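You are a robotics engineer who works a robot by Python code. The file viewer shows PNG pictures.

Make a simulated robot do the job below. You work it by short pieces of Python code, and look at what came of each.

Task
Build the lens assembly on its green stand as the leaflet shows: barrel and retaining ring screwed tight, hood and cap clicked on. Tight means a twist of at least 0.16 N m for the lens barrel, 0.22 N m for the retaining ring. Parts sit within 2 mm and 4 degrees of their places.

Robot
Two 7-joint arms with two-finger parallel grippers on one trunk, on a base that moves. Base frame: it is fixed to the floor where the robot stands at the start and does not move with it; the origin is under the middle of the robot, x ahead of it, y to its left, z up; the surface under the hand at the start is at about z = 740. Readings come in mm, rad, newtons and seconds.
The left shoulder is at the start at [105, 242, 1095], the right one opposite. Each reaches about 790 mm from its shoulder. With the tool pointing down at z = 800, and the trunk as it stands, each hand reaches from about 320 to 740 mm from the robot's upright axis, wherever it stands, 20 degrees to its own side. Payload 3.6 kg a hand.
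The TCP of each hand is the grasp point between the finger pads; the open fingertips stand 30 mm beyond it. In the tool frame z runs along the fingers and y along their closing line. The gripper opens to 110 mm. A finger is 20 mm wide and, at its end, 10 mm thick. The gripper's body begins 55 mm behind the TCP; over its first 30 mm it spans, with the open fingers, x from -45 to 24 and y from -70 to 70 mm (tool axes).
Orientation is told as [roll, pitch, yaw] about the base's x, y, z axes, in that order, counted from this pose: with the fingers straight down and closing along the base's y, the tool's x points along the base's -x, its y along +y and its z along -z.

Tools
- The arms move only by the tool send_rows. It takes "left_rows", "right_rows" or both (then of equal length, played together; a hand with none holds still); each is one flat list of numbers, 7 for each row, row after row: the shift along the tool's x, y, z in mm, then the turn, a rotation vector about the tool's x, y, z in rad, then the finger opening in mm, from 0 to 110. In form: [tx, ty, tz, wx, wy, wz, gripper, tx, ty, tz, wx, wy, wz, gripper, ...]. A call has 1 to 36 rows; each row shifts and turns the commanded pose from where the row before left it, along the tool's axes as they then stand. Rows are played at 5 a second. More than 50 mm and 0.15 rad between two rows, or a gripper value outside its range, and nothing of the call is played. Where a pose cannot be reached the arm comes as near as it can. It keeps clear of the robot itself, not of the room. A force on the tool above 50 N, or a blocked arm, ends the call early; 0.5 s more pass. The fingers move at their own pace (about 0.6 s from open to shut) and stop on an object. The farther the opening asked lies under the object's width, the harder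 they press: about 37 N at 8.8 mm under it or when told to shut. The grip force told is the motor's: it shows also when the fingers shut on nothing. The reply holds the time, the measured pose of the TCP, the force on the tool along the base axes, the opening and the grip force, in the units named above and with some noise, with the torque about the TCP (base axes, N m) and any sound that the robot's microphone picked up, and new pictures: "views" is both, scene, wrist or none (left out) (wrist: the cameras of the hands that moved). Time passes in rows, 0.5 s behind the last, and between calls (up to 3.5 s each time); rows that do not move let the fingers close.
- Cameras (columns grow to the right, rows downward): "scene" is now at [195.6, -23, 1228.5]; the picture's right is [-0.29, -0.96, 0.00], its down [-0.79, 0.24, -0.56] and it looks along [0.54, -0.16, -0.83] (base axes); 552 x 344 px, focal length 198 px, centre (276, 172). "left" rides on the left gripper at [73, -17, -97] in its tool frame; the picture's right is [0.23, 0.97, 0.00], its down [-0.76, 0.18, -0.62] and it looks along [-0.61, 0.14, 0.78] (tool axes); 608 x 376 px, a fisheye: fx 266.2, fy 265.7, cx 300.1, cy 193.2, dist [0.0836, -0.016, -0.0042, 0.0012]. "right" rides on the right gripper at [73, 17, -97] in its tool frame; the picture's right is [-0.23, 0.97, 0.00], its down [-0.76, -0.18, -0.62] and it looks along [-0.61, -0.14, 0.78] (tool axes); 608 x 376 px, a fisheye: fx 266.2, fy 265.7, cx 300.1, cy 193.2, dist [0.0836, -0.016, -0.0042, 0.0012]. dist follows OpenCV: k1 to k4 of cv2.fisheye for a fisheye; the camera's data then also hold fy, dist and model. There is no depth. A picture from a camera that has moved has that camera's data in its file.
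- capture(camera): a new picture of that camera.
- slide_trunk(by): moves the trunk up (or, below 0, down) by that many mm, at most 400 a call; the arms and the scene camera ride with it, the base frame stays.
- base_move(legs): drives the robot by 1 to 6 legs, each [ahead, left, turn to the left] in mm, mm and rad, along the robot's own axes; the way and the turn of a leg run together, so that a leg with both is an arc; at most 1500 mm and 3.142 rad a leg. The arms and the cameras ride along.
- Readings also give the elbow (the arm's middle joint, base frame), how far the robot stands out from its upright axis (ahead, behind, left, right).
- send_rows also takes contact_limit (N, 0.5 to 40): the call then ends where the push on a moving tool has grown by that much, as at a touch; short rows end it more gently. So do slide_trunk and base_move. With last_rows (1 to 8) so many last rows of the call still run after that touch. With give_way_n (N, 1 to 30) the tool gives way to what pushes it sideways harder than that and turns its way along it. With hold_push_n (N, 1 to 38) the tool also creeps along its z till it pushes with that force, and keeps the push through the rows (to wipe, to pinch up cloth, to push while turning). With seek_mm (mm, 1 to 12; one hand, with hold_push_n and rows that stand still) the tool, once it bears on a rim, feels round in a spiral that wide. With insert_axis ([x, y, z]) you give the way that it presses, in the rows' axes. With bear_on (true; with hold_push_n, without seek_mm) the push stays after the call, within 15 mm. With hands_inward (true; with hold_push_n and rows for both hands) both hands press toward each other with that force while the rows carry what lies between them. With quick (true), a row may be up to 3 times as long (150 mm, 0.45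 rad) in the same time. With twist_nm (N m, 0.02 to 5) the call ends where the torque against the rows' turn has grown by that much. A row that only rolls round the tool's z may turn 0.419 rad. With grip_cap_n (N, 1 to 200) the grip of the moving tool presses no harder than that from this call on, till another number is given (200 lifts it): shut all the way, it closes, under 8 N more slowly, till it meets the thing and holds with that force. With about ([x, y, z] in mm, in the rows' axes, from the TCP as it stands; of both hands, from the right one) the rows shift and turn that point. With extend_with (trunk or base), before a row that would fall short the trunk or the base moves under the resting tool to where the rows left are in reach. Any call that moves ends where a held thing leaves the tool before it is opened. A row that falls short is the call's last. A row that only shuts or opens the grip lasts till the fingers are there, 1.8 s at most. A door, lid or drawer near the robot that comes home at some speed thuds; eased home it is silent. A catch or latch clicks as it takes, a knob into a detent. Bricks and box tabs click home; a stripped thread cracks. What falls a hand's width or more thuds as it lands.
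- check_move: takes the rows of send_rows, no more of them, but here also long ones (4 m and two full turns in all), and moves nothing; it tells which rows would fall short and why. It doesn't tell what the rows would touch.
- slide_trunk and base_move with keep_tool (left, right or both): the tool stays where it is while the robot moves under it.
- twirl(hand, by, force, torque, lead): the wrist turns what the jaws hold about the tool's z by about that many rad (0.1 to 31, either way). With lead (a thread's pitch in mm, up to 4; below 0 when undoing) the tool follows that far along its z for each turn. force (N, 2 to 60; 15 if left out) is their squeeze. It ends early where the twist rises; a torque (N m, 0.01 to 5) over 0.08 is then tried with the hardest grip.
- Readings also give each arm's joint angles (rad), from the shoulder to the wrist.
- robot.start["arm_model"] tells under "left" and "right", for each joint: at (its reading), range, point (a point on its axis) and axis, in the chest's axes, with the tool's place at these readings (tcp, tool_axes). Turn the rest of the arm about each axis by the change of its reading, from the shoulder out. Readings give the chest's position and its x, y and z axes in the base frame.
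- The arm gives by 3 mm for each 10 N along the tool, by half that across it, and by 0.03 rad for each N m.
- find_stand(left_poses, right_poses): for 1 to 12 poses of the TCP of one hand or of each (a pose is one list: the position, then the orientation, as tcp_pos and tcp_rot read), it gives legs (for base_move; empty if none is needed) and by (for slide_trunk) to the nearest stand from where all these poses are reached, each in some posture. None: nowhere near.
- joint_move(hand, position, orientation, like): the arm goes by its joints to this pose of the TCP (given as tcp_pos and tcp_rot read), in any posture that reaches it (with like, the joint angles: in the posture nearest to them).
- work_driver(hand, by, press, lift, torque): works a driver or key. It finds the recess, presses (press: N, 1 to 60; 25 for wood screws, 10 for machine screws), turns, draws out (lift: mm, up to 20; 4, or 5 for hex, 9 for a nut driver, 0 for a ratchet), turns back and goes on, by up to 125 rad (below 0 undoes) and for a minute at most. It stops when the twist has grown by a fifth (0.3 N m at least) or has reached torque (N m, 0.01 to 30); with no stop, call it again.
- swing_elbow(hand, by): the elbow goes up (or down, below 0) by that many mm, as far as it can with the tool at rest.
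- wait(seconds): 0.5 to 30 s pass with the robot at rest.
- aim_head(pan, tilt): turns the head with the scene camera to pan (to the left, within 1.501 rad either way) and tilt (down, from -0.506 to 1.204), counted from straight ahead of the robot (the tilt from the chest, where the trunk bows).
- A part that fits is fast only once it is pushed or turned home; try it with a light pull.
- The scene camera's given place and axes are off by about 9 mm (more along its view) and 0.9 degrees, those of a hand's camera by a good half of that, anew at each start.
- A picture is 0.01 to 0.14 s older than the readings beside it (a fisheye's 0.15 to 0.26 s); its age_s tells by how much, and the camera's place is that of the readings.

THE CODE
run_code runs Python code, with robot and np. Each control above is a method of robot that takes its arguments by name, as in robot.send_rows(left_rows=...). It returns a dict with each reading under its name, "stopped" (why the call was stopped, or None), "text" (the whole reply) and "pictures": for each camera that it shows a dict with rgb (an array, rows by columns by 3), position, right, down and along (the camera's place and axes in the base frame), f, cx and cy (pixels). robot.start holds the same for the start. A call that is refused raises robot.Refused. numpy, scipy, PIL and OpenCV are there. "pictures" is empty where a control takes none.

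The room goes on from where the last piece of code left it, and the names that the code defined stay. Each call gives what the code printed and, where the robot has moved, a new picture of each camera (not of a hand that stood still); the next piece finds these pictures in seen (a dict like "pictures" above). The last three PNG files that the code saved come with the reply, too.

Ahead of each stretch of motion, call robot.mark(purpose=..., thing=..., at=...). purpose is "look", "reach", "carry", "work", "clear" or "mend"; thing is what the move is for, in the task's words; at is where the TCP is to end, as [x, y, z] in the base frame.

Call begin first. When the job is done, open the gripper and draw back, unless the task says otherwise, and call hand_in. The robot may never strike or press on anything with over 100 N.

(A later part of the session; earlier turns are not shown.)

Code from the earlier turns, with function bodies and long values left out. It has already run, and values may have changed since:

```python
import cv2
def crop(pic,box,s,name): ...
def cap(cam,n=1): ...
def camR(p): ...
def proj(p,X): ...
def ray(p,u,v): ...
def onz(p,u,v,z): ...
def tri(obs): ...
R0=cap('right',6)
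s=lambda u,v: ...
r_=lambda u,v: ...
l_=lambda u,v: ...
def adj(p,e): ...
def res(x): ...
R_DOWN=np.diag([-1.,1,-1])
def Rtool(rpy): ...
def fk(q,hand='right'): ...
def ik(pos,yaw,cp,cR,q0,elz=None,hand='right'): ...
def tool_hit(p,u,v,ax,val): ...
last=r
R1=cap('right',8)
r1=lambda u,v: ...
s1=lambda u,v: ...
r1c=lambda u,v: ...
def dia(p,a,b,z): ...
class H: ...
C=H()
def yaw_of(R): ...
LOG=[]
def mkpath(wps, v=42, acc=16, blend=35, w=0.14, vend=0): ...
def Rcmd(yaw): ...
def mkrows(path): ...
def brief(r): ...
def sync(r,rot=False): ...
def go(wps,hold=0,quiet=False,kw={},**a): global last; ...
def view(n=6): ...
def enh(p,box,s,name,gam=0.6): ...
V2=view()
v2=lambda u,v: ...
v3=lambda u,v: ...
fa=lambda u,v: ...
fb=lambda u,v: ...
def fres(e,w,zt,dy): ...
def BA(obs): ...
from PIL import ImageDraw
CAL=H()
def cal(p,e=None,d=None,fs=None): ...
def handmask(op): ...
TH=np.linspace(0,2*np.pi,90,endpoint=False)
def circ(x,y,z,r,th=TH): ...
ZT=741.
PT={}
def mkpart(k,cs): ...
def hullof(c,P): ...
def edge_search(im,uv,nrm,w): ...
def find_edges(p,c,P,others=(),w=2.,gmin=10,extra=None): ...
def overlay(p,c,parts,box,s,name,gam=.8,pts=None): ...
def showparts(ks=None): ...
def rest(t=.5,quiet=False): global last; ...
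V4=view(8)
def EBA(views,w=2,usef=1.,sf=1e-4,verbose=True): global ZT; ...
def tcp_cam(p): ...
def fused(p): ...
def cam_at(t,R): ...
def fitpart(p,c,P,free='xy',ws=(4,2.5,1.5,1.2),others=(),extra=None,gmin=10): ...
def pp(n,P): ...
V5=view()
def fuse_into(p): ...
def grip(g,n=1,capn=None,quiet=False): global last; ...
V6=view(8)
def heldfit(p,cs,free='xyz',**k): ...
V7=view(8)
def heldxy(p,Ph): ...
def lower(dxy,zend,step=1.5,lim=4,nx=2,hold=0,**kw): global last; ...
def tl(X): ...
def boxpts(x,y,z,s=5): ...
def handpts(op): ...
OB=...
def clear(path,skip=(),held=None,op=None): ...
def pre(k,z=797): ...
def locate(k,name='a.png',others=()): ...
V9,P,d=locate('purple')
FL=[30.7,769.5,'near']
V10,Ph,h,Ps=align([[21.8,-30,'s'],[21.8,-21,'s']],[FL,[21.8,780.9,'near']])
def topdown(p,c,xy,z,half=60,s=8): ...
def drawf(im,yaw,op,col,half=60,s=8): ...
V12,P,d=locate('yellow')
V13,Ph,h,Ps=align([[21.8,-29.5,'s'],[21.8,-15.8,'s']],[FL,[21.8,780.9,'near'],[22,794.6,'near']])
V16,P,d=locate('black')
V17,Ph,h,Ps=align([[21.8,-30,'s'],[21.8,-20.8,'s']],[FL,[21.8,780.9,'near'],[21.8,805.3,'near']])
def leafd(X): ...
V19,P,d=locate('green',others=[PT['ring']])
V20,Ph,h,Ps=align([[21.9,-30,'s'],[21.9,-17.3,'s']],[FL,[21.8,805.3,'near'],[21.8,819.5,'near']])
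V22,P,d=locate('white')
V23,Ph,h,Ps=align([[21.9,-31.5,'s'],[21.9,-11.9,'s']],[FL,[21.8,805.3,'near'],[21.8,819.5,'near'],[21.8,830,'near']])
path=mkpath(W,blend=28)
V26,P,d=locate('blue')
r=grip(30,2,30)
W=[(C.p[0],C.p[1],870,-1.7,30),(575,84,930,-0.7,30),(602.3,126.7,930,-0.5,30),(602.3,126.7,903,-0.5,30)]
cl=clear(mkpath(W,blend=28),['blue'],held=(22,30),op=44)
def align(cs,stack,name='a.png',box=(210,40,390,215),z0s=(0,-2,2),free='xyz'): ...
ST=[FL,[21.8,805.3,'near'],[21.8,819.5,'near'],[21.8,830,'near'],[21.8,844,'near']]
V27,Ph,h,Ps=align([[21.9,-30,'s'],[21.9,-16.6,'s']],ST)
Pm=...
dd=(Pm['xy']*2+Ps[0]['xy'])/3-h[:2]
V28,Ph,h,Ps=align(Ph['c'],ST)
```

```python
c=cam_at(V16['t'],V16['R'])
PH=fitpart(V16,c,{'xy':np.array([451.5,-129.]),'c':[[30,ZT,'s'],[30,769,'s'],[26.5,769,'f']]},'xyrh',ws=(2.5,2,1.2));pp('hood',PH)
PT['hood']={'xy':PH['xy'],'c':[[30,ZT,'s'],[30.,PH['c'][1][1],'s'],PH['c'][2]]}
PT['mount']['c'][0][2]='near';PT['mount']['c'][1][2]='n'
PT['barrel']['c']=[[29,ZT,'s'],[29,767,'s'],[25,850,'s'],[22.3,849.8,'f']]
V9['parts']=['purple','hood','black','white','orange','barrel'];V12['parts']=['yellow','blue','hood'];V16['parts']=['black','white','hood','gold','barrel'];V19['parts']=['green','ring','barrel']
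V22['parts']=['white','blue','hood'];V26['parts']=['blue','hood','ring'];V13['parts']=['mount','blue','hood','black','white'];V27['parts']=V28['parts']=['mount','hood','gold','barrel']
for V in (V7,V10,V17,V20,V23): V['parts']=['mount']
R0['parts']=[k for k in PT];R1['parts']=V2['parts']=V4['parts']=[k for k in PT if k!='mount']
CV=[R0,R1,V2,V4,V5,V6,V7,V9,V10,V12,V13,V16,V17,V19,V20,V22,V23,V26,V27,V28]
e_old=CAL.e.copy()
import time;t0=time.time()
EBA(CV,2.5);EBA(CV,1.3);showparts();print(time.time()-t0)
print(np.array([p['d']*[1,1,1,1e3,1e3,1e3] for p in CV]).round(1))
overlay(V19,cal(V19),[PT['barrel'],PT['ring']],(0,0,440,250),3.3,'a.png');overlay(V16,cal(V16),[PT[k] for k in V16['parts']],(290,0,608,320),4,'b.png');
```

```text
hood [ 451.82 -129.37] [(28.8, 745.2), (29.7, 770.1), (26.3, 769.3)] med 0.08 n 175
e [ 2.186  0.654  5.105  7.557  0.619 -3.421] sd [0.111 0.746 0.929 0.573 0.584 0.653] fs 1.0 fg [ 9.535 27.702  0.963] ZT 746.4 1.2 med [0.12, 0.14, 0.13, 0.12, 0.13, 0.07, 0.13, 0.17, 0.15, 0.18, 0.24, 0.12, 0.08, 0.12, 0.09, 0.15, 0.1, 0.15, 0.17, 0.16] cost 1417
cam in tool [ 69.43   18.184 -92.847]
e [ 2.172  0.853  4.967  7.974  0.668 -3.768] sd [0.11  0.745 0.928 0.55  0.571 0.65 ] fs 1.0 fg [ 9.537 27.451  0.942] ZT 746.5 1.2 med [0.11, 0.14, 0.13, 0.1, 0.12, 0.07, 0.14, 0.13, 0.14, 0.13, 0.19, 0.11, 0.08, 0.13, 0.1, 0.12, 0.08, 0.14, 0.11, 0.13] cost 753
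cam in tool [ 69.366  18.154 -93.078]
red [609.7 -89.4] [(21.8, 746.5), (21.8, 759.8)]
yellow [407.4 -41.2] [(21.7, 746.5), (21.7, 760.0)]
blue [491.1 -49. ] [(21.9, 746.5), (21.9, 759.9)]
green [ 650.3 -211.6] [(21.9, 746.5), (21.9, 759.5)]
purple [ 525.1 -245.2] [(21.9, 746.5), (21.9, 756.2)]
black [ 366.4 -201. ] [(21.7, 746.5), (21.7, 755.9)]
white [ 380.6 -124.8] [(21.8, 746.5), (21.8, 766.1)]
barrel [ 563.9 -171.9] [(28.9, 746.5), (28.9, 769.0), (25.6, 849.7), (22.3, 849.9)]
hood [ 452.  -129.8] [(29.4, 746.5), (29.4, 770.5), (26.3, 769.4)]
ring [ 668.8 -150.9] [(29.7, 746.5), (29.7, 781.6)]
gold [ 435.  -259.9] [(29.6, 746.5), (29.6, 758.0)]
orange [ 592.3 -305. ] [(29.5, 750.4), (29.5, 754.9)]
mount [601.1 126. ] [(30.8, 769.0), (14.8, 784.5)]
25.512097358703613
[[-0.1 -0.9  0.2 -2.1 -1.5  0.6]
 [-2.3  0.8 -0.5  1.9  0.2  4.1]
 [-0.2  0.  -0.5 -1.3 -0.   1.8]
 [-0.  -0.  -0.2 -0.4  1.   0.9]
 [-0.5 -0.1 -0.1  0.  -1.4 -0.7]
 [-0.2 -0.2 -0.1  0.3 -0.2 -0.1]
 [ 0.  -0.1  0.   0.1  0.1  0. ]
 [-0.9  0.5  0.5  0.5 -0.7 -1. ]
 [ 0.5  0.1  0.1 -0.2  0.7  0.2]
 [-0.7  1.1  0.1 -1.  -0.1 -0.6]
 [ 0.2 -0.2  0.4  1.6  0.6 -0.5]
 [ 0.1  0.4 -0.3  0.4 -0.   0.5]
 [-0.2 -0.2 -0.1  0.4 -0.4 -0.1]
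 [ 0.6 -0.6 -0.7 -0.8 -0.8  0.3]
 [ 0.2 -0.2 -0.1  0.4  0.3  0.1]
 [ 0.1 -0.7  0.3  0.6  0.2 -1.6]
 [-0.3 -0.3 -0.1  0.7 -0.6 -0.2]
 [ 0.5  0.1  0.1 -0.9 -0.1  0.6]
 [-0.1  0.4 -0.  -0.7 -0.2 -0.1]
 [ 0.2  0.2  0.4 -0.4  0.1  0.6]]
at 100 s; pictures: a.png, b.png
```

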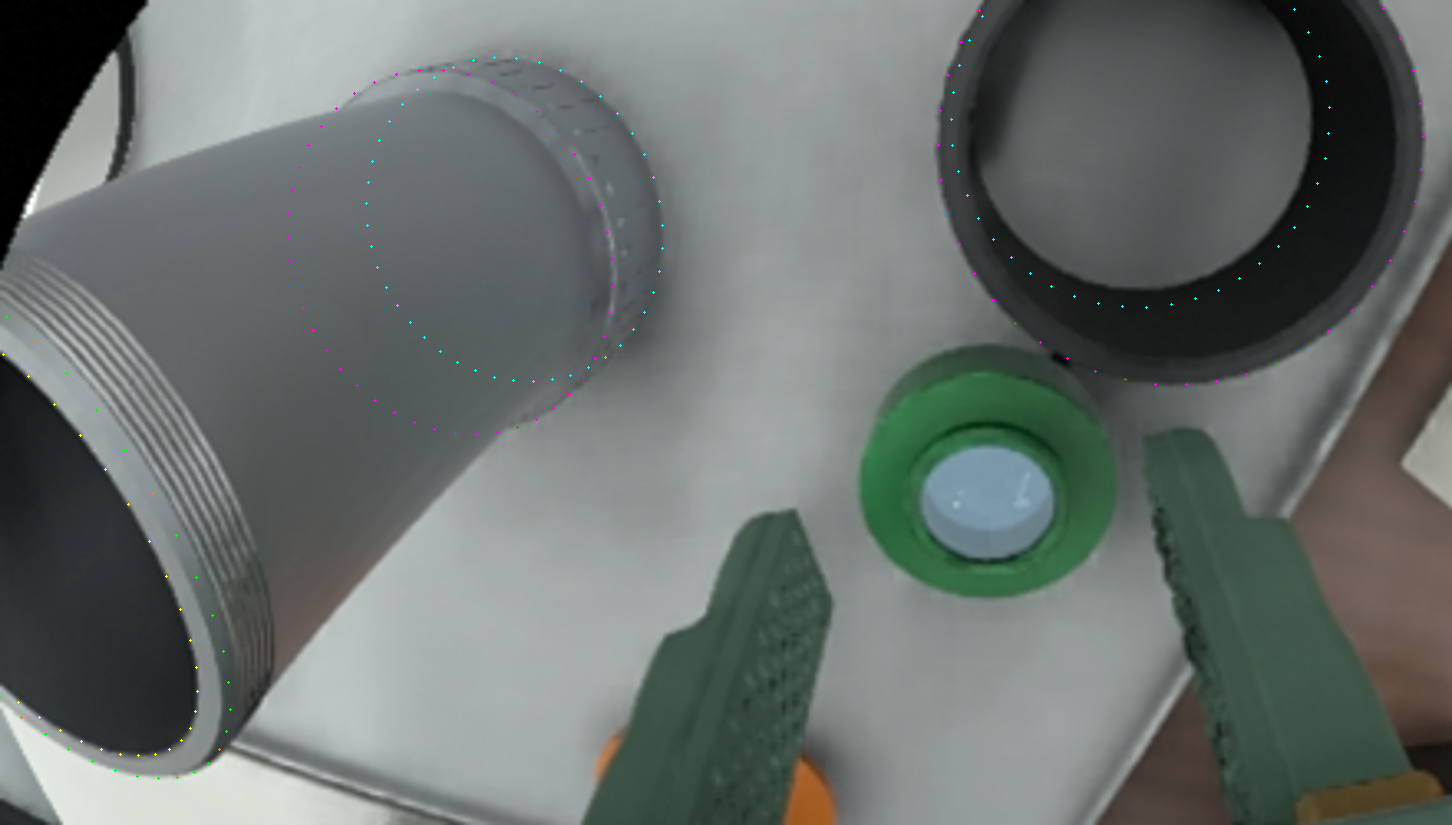

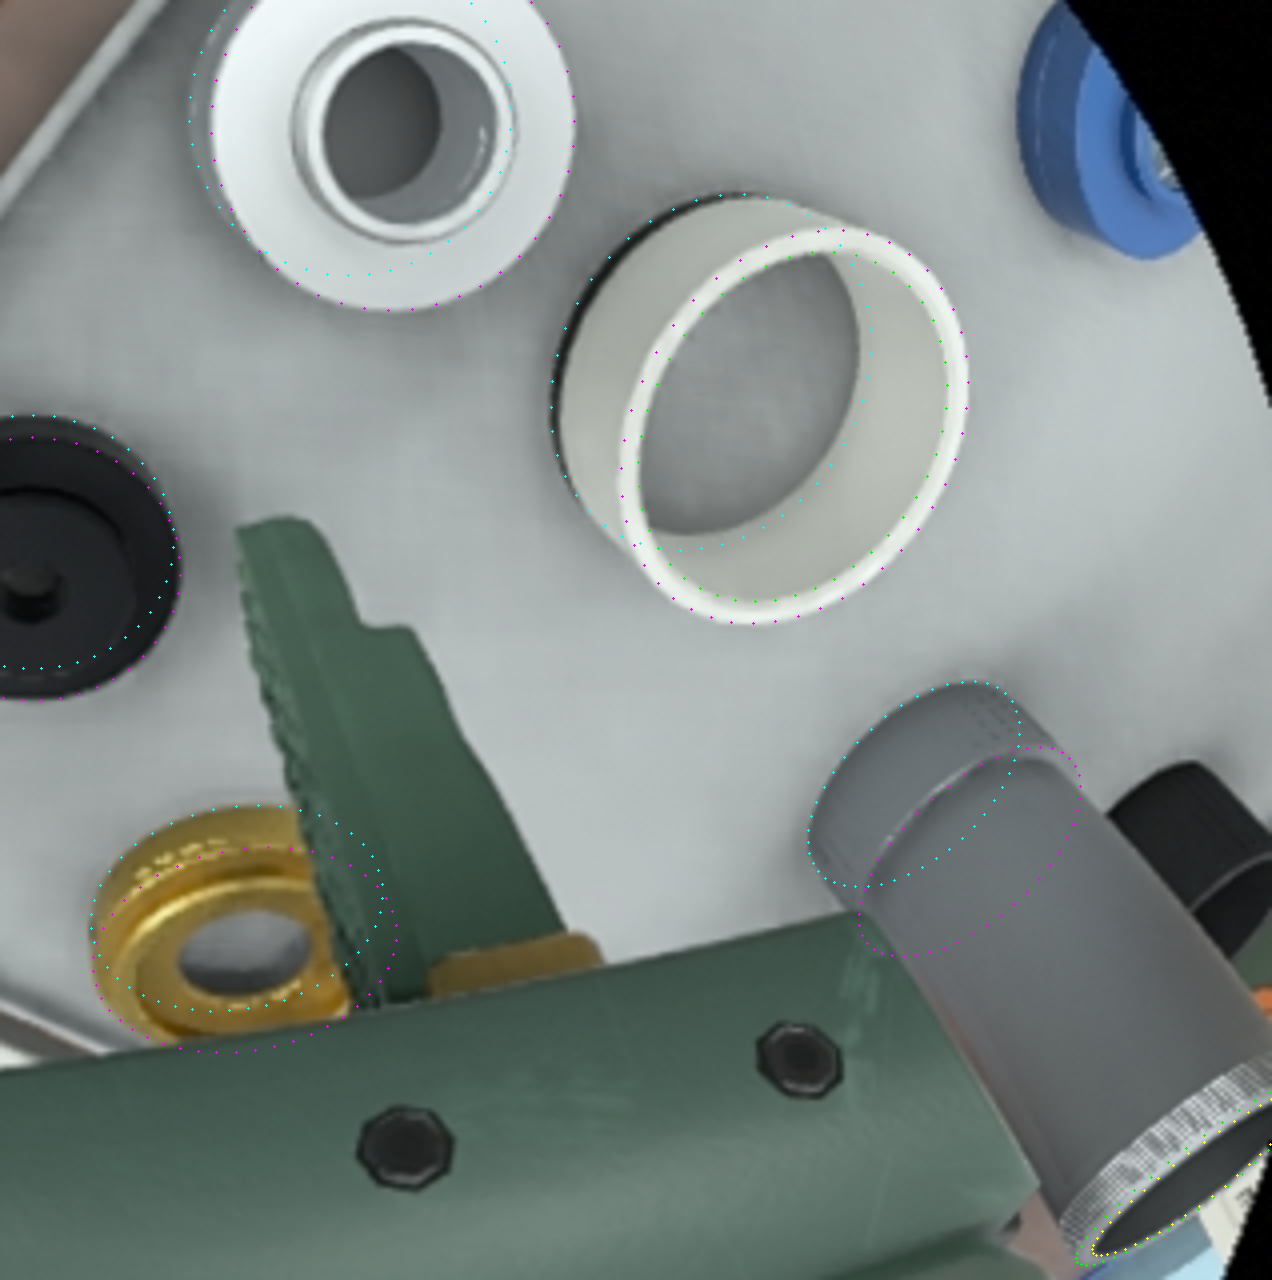

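```python
FL=list(PT['mount']['c'][0])
C.p[2]=893.8
robot.mark(purpose='clear',thing='blue lens',at=[599,127,940])
grip(57,1,quiet=True)
OB['stack']=(PT['mount']['xy'],22.5,882)
robot.mark(purpose='reach',thing='lens barrel',at=[564,-172,832])
W=[(C.p[0],C.p[1],946,-0.5,64),(*pre('barrel',915),-0.5,72),(*pre('barrel',846),-0.5,72)]
path=mkpath(W,blend=28);cl=clear(path);print(cl);assert min(cl.values(),default=99)>3
go(W,hold=2,blend=28)
V29,P,d=locate('barrel')
c=cam_at(V29['t'],V29['R'])
for cj in ([28.9,ZT,'near'],[22.3,849.9,'f']):
    for fr in ('xy','xyz'): pp(fr,fitpart(V29,c,{'xy':P['xy'],'c':[cj]},fr))
L4=cap('left',8);crop(L4,(110,40,210,140),9,'b.png')
S4=cap('scene',4);crop(S4,(235,110,300,185),12,'c.png')
```

```text
{'barrel': 8.8, 'stack': 4.7}
t 103.7 stop None tcp [562.1, -172.2, 845.0] [0.001, 0.0, -0.502] cmd [ 565.4 -170.6  846. ] -0.5 
  F [0.1, -0.3, -0.8] M [0.01, -0.02, -0.02] open 70.2 0.1 q [1.796, 1.161, -1.752, 1.688, -2.094, 1.649, -2.608] el [302.7, -289.5, 1089.5] chest [135.8, 229.2, 1101.9]
  >> right_mean force: [-0.17, 0.19, -0.76]
  >> right joints allow a turn about the tool's z of: [5.934, -0.349]
t [ 562.458 -171.505  844.584] tc [ 562.815 -170.809  844.168]
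xy [ 563.78 -172.08] [(28.9, 746.5), (28.9, 769.0), (25.6, 849.7), (22.3, 849.9)] med 0.26 n 167
xyz [ 563.54 -171.83] [(28.9, 747.1), (28.9, 769.6), (25.6, 850.3), (22.3, 850.5)] med 0.2 n 166
offset [ 1.084 -0.328] floor below tcp 97.45956472378123
xy [ 563.58 -172.1 ] [(28.9, 746.5)] med 0.09 n 33
xyz [ 563.56 -172.08] [(28.9, 746.7)] med 0.09 n 33
xy [ 563.78 -172.05] [(22.3, 849.9)] med 0.44 n 90
xyz [ 563.35 -171.63] [(22.3, 850.9)] med 0.13 n 90
at 104 s; pictures: scene, right, a.png, b.png, c.png
```

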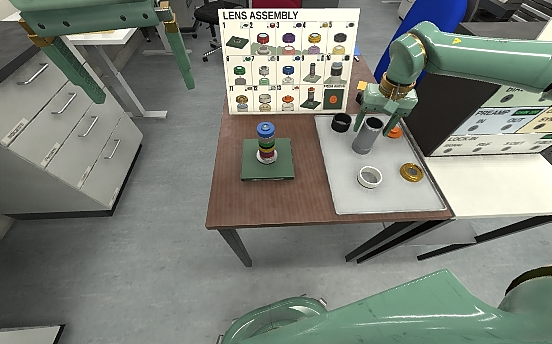

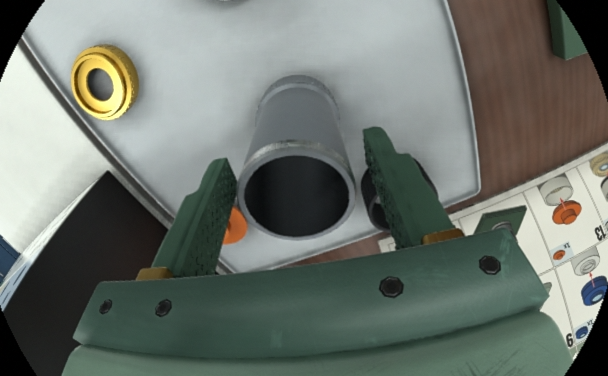

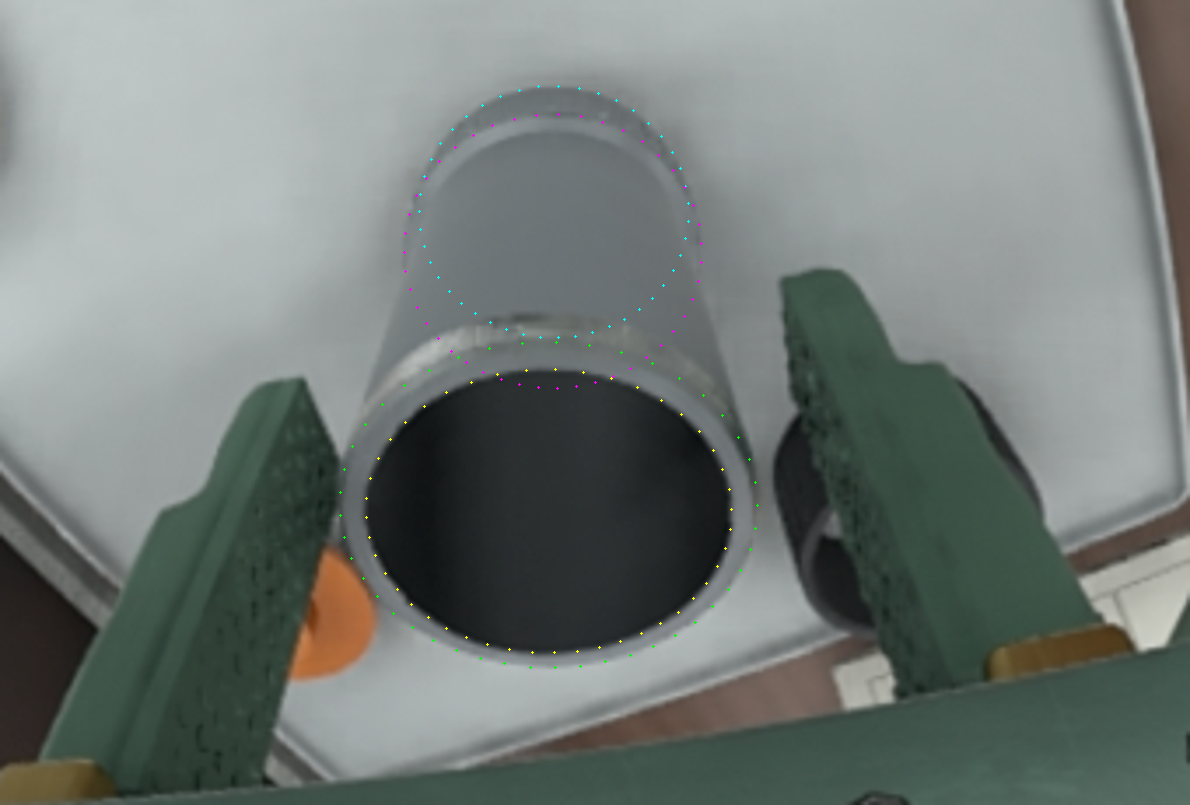

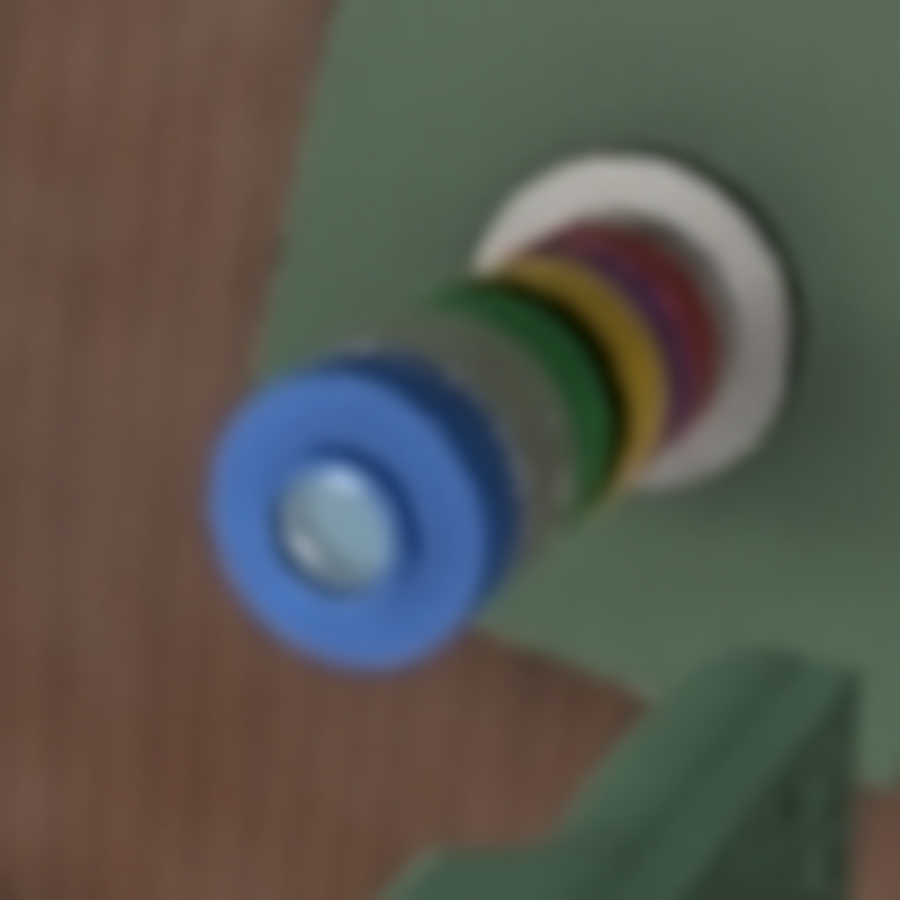

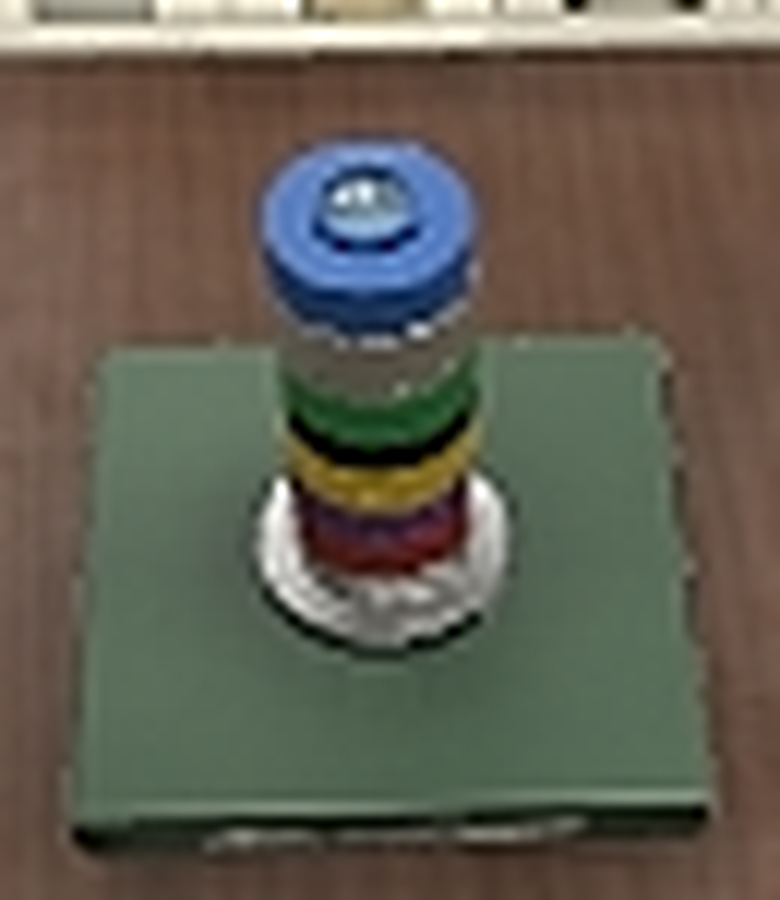

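```python
r=lower([1.0,-0.4],836,step=3.4,lim=None)
r=grip(35,2,200);assert 46<r['right_opening']<54
robot.mark(purpose='carry',thing='lens barrel',at=[601,126,860])
del OB['barrel'],OB['barrel_foot']
W=[(C.p[0],C.p[1],905,-0.5,35),(594,60,1002,-0.2,35),(602.4,127.0,1002,-0.1,35),(602.4,127.0,975,-0.1,35)]
path=mkpath(W,blend=28);cl=clear(path,held=(29,88),op=52);print(cl)
t=robot.check_move(right_rows=mkrows(path))['text'];print(t);assert 'every row' in t
go(W,hold=2,blend=28)
def barrel_state(name='a.png',zt=16):
    V=view(8);fuse_into(V);ch=cam_at(np.zeros(3),R_DOWN);c=cam_at(V['t'],V['R'])
    T=fitpart(V,ch,{'xy':np.zeros(2),'c':[[22.3,zt,'f']]},'xyz',ws=(5,3,1.5,1.2));pp('top',T)
    zb=T['c'][0][1]-103.6
    B=fitpart(V,ch,{'xy':T['xy'],'c':[[28.9,zb,'near']]},'xy',ws=(2,1.5,1.2),gmin=5);pp('bottom',B)
    Sh=fitpart(V,ch,{'xy':T['xy'],'c':[[28.9,zb+22.5,'near']]},'xy',ws=(2,1.5,1.2),gmin=5);pp('shoulder',Sh)
    print('t',V['t'],'tc',V['tc'],'top at',heldxy(V,T),'bottom at',heldxy(V,B))
    im=overlay(V,ch,[T,B,Sh],(200,30,400,270),5,None);d=ImageDraw.Draw(im)
    for u,v in (proj(c,circ(*PT['mount']['xy'],FL[1],FL[0],TH[::2]))-[200,30])*5: d.ellipse([u-1,v-1,u+1,v+1],fill='red')
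    im.save(name);return V,T,B
V30,T,B=barrel_state()
```

```text
t 104.7 stop None tcp [563.3, -170.7, 835.8] [0.001, 0.0, -0.502] cmd [ 566.4 -171.   836. ] -0.5 
  F [0.2, 0.3, -0.8] M [-0.01, 0.0, -0.01] open 70.2 0.1 q [1.777, 1.154, -1.752, 1.676, -2.093, 1.625, -2.601] el [304.3, -287.5, 1088.8] chest [135.8, 229.3, 1101.9]
  >> right joints allow a turn about the tool's z of: [5.934, -0.349]
t 105.5 stop None tcp [563.7, -170.9, 836.0] [0.001, 0.001, -0.502] cmd [ 566.4 -171.   836. ] -0.5 
  F [-0.2, -0.1, -0.1] M [-0.01, -0.03, 0.02] open 51.4 36.7 q [1.777, 1.152, -1.752, 1.672, -2.091, 1.625, -2.602] el [304.3, -287.3, 1089.7] chest [135.9, 229.2, 1101.9]
  >> right_mean force: [0.03, -0.14, -0.08]
  >> right joints allow a turn about the tool's z of: [5.934, -0.349]
{'stack': 7.0}
every row is in reach
t 108.6 stop None tcp [600.9, 125.6, 974.8] [0.004, 0.002, -0.106] cmd [602.4 127.  975. ] -0.1 
  F [-0.7, -1.2, -2.2] M [-0.04, 0.01, -0.01] open 51.4 36.8 q [2.007, 0.429, -1.641, 1.531, -2.018, 1.939, -2.573] el [442.3, -118.3, 1155.3] chest [136.0, 229.4, 1101.9]
  >> right_mean force: [-0.08, 0.32, -2.06]
  >> right joints allow a turn about the tool's z of: [5.934, -0.349]
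top [-0.8   0.16] [(22.3, 14.5)] med 0.14 n 69
bottom [-0.44 -0.26] [(28.9, -89.1)] med 0.15 n 29
shoulder [-0.55 -0.24] [(28.9, -66.6)] med 0.13 n 33
t [601.47  125.386 974.649] tc [602.039 125.171 974.499] top at [600.715 125.585 989.134] bottom at [600.833 125.464 885.533]
at 109 s; pictures: scene, right, a.png
```

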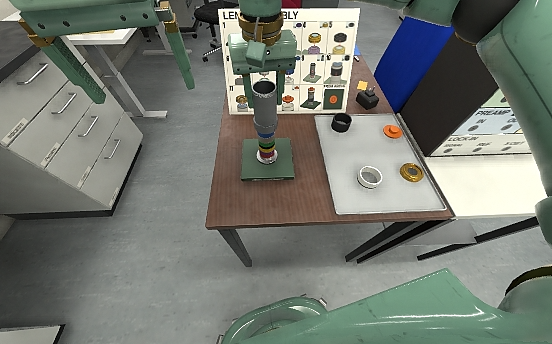

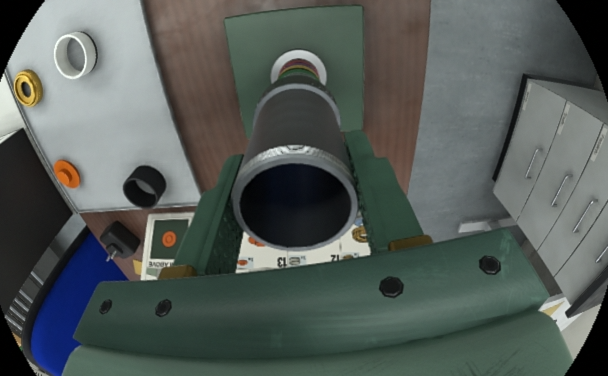

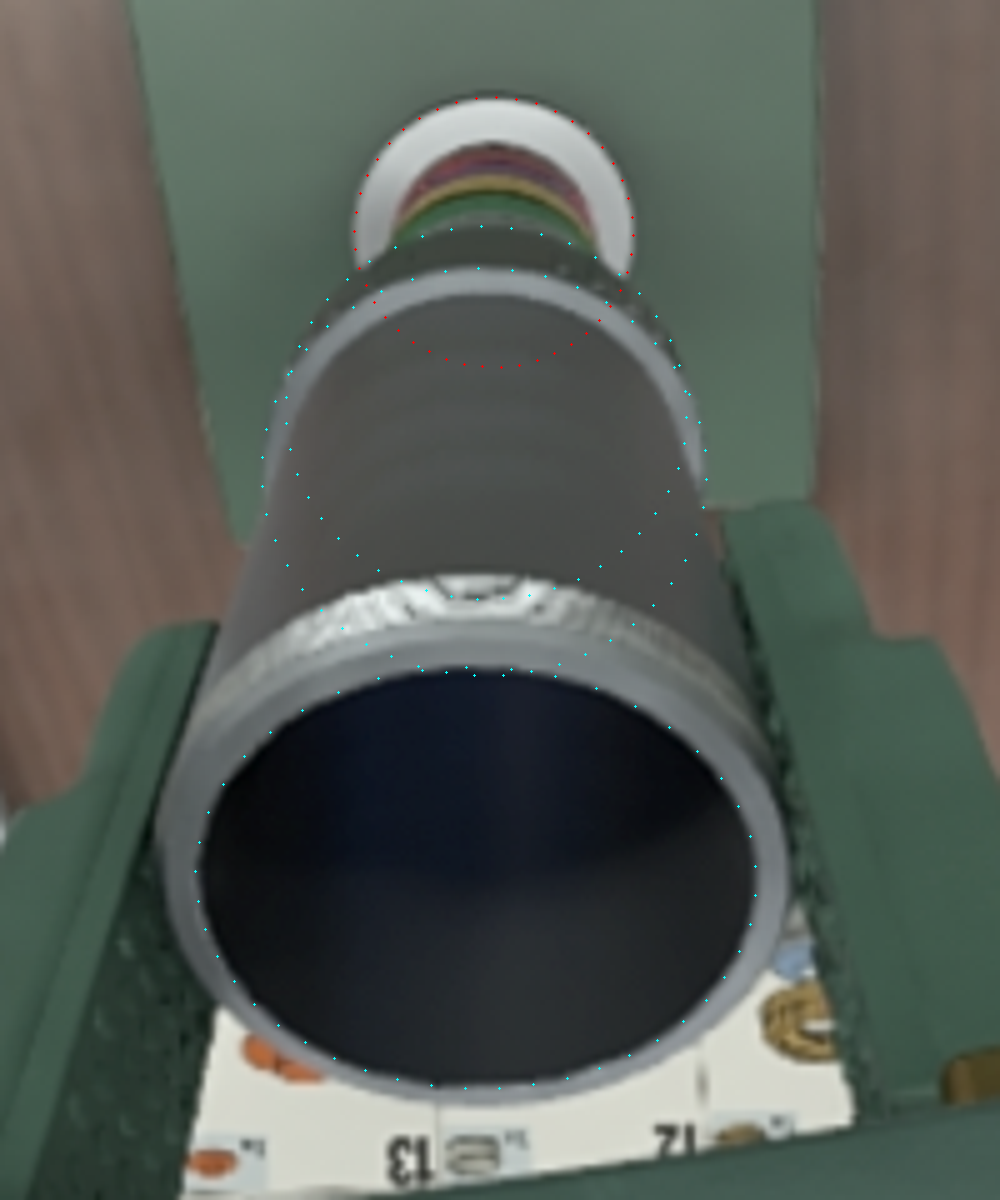

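```python
def flange(V,T):
    ch=cam_at(np.zeros(3),R_DOWN);zt=T['c'][0][1];m=np.zeros((376,608),np.uint8)
    cv2.fillConvexPoly(m,np.round(hullof(ch,{'xy':T['xy'],'c':[[29,zt,''],[29,zt-103.6,'']]})-.5).astype(np.int32),1)
    Pm=fitpart(V,cam_at(V['t'],V['R']),{'xy':PT['mount']['xy'],'c':[FL]},'xy',extra=cv2.dilate(m,np.ones((5,5),np.uint8)),ws=(2.5,1.5,1.2));pp('flange',Pm);return Pm['xy']
dd=flange(V30,T)-heldxy(V30,B)[:2];print(dd);assert np.linalg.norm(dd)<1.5
lower(dd,948,step=1.8,lim=3,hold=2)
if last['stopped']: rest()
V31,T,B=barrel_state();print(flange(V31,T)-heldxy(V31,B)[:2])
```

```text
flange [601.55 125.78] [(30.8, 769.0)] med 0.04 n 33
[0.717 0.318]
t 112.2 stop None tcp [601.6, 126.8, 948.0] [0.002, 0.002, -0.106] cmd [603.1 127.3 948. ] -0.1 
  F [0.3, 0.6, -2.2] M [0.0, 0.01, -0.04] open 51.4 37.1 q [1.957, 0.429, -1.651, 1.539, -2.037, 1.888, -2.541] el [446.3, -120.0, 1136.6] chest [136.0, 229.4, 1101.9]
  >> right_mean force: [-0.09, -0.42, -1.77]
  >> right joints allow a turn about the tool's z of: [5.934, -0.524]
top [-0.75  0.19] [(22.3, 14.4)] med 0.14 n 69
bottom [-0.54 -0.36] [(28.9, -89.2)] med 0.3 n 24
shoulder [-0.49 -0.23] [(28.9, -66.7)] med 0.12 n 33
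t [601.894 127.148 947.768] tc [602.189 127.496 947.535] top at [601.184 127.364 962.206] bottom at [601.202 127.135 858.604]
flange [600.68 126.58] [(30.8, 769.0)] med 0.06 n 32
[-0.518 -0.55 ]
at 112 s; pictures: scene, right, a.png
```

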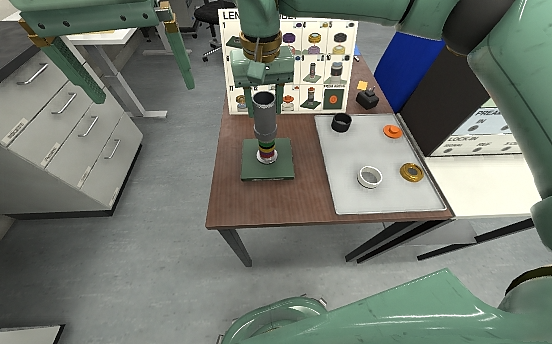

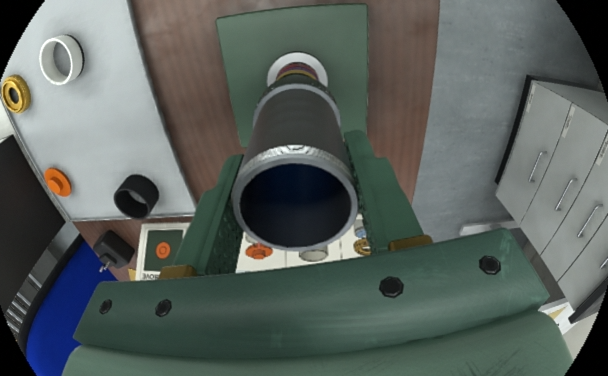

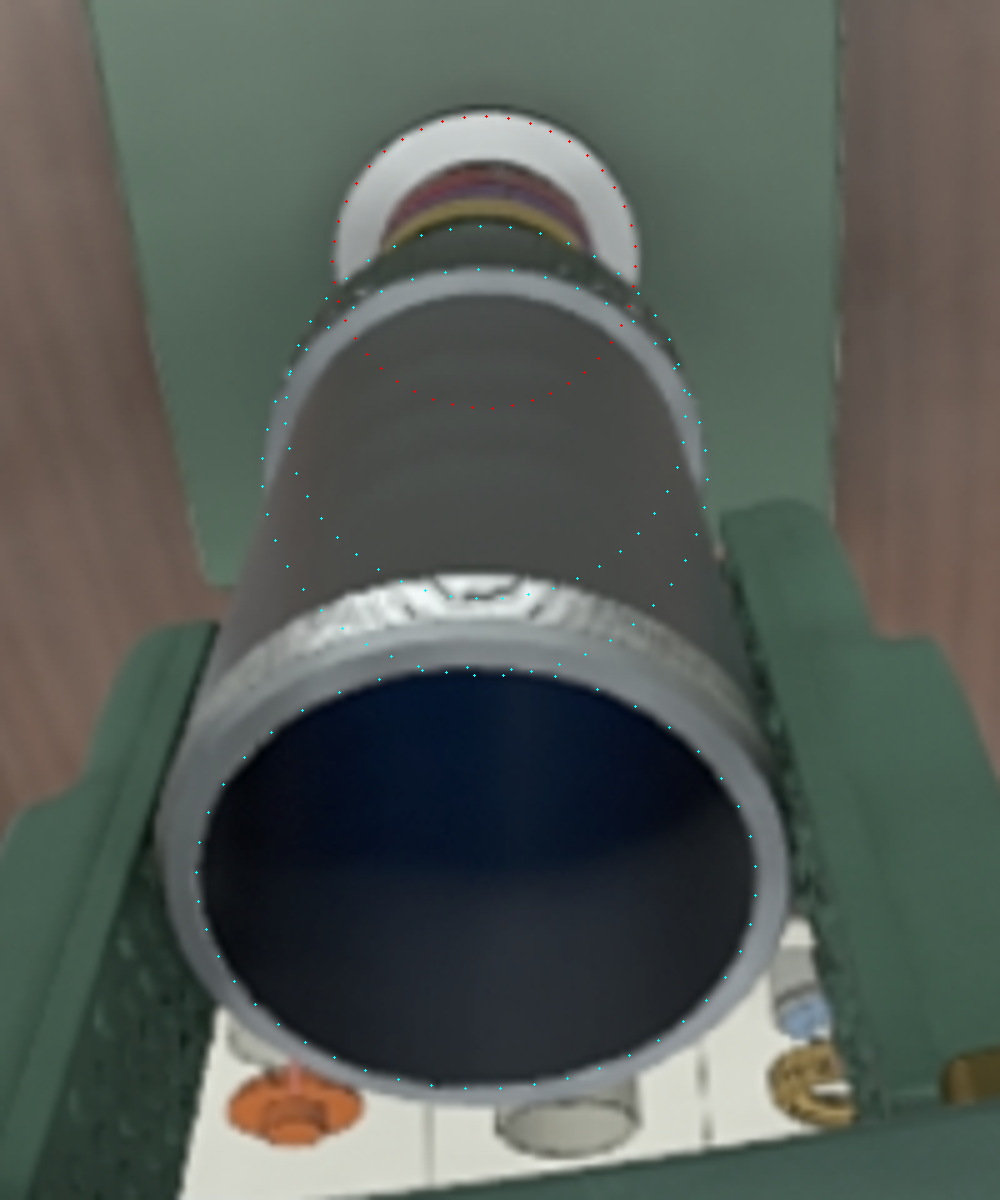

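```python
r=lower([-0.4,-0.3],880,step=3,lim=3,hold=2)
if last['stopped']: rest()
V32,T,B=barrel_state();dd=flange(V32,T)-heldxy(V32,B)[:2];print(dd)
if not r['stopped'] and np.linalg.norm(dd)<1.5:
    r=lower(dd*.7,856,step=1.5,lim=4,hold=2)
    if last['stopped']: rest()
    V33,T,B=barrel_state('b.png')
```

```text
t 117.4 stop None tcp [602.0, 125.4, 878.6] [0.002, 0.001, -0.106] cmd [602.7 127.  880. ] -0.1 
  F [0.5, -0.6, -1.8] M [-0.05, -0.05, -0.03] open 51.4 37.5 q [1.815, 0.433, -1.663, 1.553, -2.119, 1.784, -2.477] el [446.4, -120.2, 1094.8] chest [136.6, 228.0, 1100.0]
  >> right_mean force: [0.38, -0.03, -1.79]
  >> right joints allow a turn about the tool's z of: [5.76, -0.524]
top [-0.81  0.22] [(22.3, 14.5)] med 0.13 n 69
bottom [-0.44 -0.29] [(28.9, -89.1)] med 0.07 n 32
shoulder [-0.51 -0.23] [(28.9, -66.6)] med 0.13 n 33
t [601.771 126.083 878.841] tc [601.542 126.766 879.083] top at [600.997 126.358 893.389] bottom at [601.268 126.03  789.788]
flange [601.45 125.79] [(30.8, 769.0)] med 0.14 n 31
[ 0.186 -0.24 ]
t 120.3 stop stopped in row 12 (right hand): the force on the tool changed by as much as was asked; the commanded pose now lies on the row's line, as far along as the tool got tcp [602.8, 125.1, 862.5] [0.002, 0.004, -0.106] cmd [602.8 126.8 862.5] -0.1 
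  F [-2.5, 0.2, -2.7] M [-0.23, 0.01, 0.01] open 51.4 37.6 q [1.785, 0.429, -1.672, 1.543, -2.128, 1.758, -2.468] el [448.1, -118.2, 1083.0] chest [136.3, 228.1, 1100.1]
  >> right joints allow a turn about the tool's z of: [5.76, -0.524]
  >> stopped in row 12 (right hand): the force on the tool changed by as much as was asked; the commanded pose now lies on the row's line, as far along as the tool got
t 120.8 stop None tcp [602.8, 125.1, 862.5] [0.002, 0.004, -0.106] cmd [602.8 126.8 862.5] -0.1 
  F [-1.7, -0.1, -3.0] M [-0.17, 0.03, -0.04] open 51.4 36.5 q [1.785, 0.429, -1.672, 1.543, -2.128, 1.758, -2.468] el [448.1, -118.2, 1083.0] chest [136.3, 228.1, 1100.1]
  >> right_mean force: [-2.26, -0.12, -2.24]
top [-1.43  0.25] [(22.3, 15.3)] med 0.1 n 69
bottom [-0.3  -0.09] [(28.9, -88.3)] med 0.11 n 33
shoulder [-0.44 -0.1 ] [(28.9, -65.8)] med 0.14 n 33
t [601.665 125.782 862.931] tc [600.53  126.464 863.362] top at [600.322 126.144 878.196] bottom at [601.026 125.921 774.592]
at 121 s; pictures: scene, right, a.png, b.png
```

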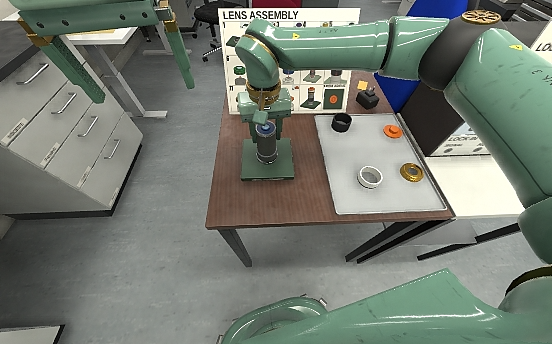

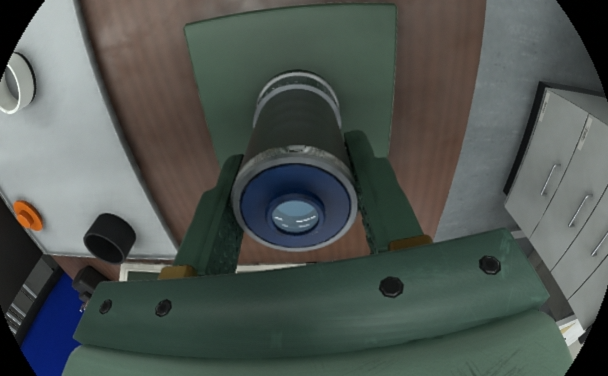

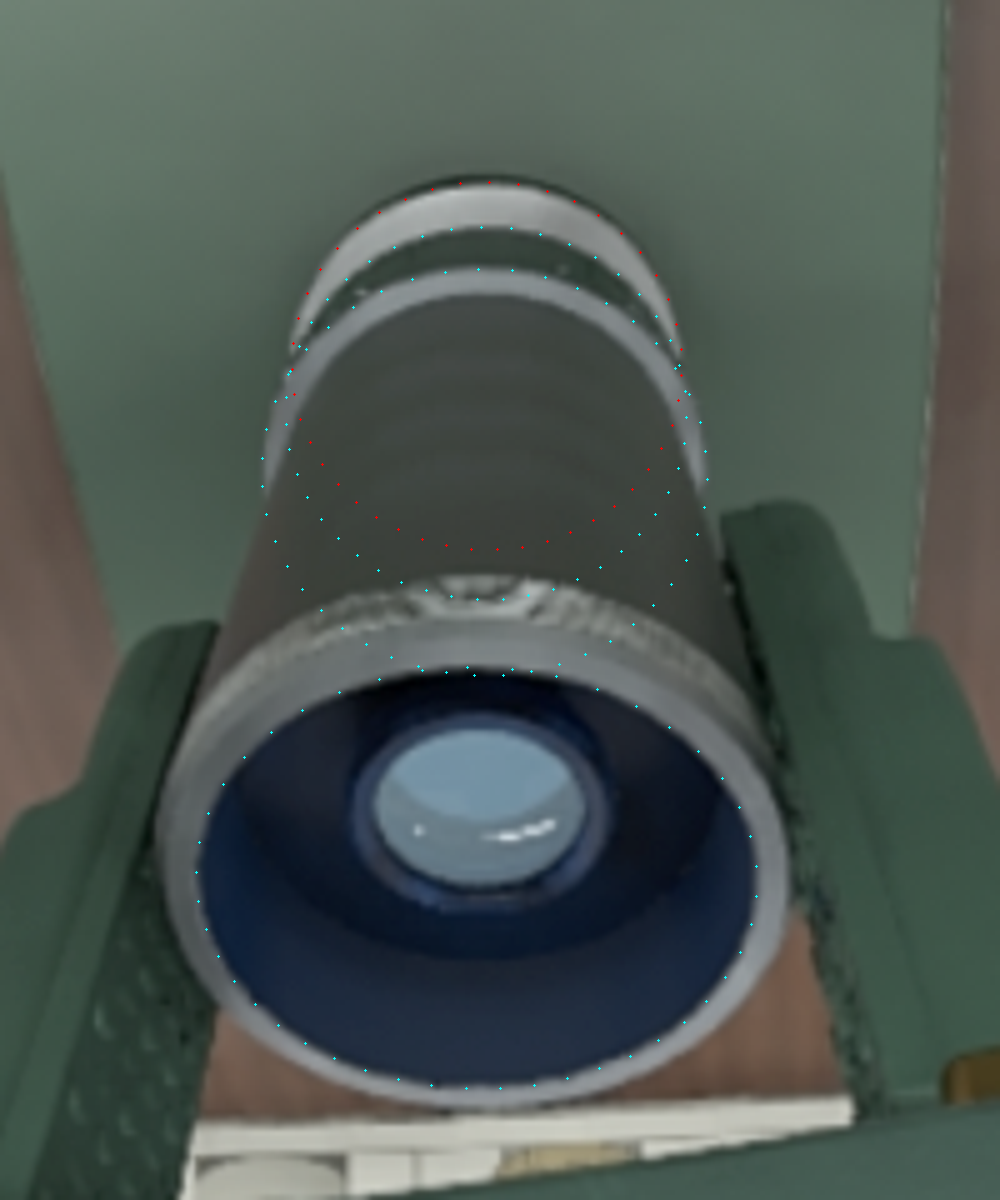

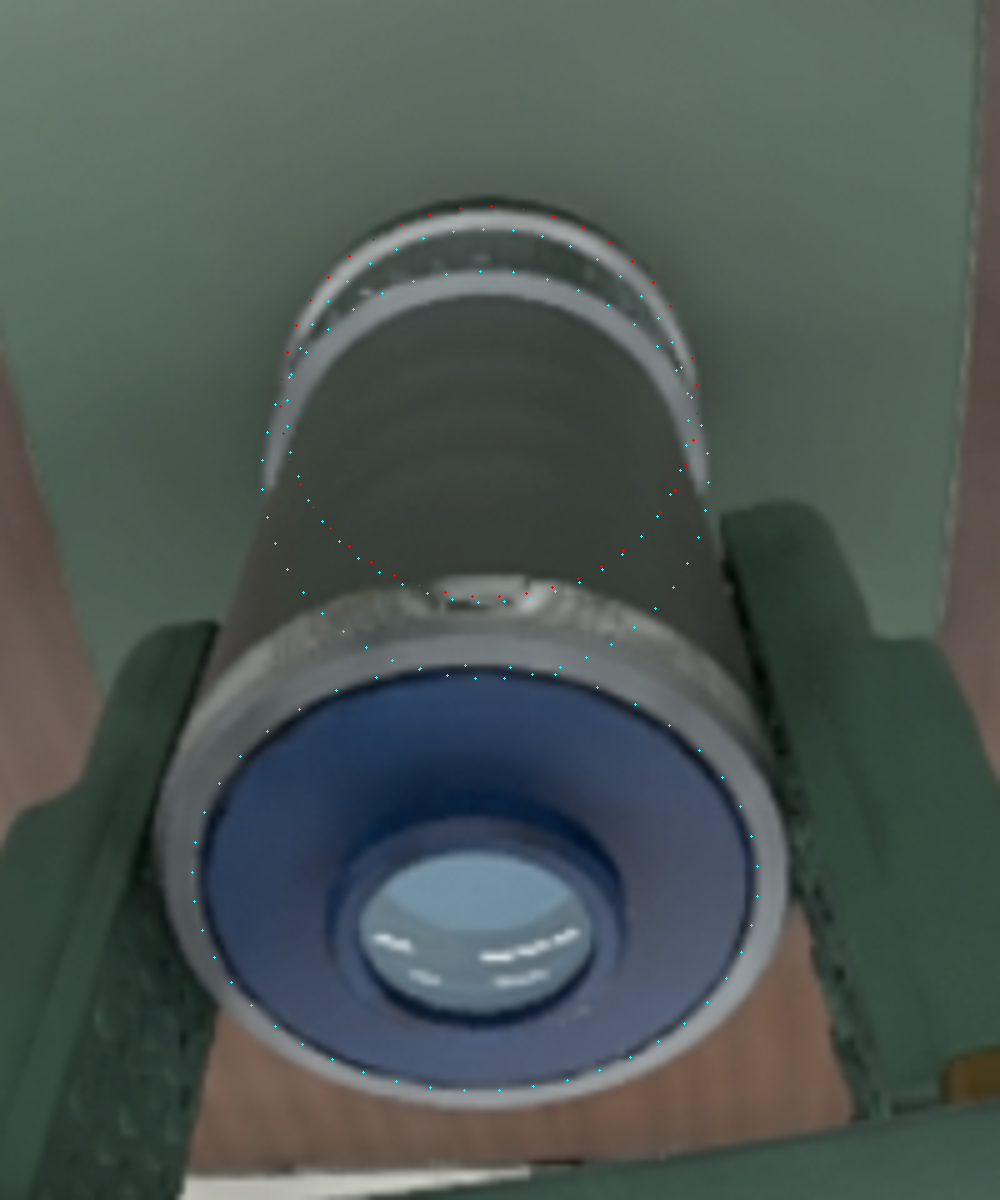

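```python
def turn(ang,step=0.14,lead=3.,tw=0.1,ecc=(0,0),dxy=(0,0),dz=0,capn=None,hold=2,ease=True):
    # clockwise about the part's axis (ecc in tool axes)
    global last
    n=max(1,int(np.ceil(abs(ang)/step)));w=np.ones(n)
    if ease and n>3: w=np.r_[.5,np.ones(n-1),.5]
    f=np.cumsum(w)/w.sum();e=np.r_[ecc,0];c0=C.p+Rtool([0,0,C.yaw])@e;y0=C.yaw
    pose=lambda f:np.r_[c0-Rtool([0,0,y0-ang*f])@e+np.r_[dxy,dz]*min(1,f*n/2)+[0,0,-lead*ang*f/2/np.pi],y0-ang*f,C.g]
    path=np.array([pose(a) for a in f]);kw={}
    if tw: kw['twist_nm']=tw
    if capn: kw['grip_cap_n']=capn
    last=r=robot.send_rows(right_rows=mkrows(path)+[0,0,0,0,0,0,float(C.g)]*hold,**kw);ff=1
    if r['stopped']:
        y=r['right_tcp_rot'][2];y+=2*np.pi*round((y0-ang/2-y)/(2*np.pi));ff=(y0-y)/ang
    a=pose(ff);C.p=a[:3];C.yaw=a[3];C.R=Rcmd(C.yaw)
    LOG.append((C.p.copy(),C.yaw,{k:v for k,v in r.items() if k!='pictures'}));brief(r);return r
robot.mark(purpose='work',thing='lens barrel',at=[601.5,126,858])
turn(1.6,ecc=(0.5,0),dxy=(-0.5,0),dz=-1.0,capn=15)
V34,T,B=barrel_state('b.png')
```

```text
t 123.8 stop None tcp [602.4, 124.8, 862.3] [0.001, -0.001, -1.706] cmd [601.8 126.4 860.7] -1.7 
  F [0.9, 1.2, 1.9] M [-0.02, 0.0, 0.02] open 51.4 15.4 q [1.644, 0.433, -1.473, 1.55, -2.354, 1.944, -0.962] el [445.1, -118.4, 1051.1] chest [136.3, 228.0, 1100.2]
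  >> right_mean force: [1.24, -0.4, 1.92]
  >> right joints allow a turn about the tool's z of: [4.189, -2.094]
top [-1.53  0.31] [(22.3, 15.3)] med 0.17 n 63
bottom [-0.55 -0.01] [(28.9, -88.3)] med 0.14 n 30
shoulder [-0.64  0.34] [(28.9, -65.8)] med 0.11 n 31
t [601.174 125.281 862.772] tc [599.948 125.761 863.243] top at [601.661 126.746 878.082] bottom at [601.366 125.86  774.481]
at 124 s; pictures: scene, right, b.png
```

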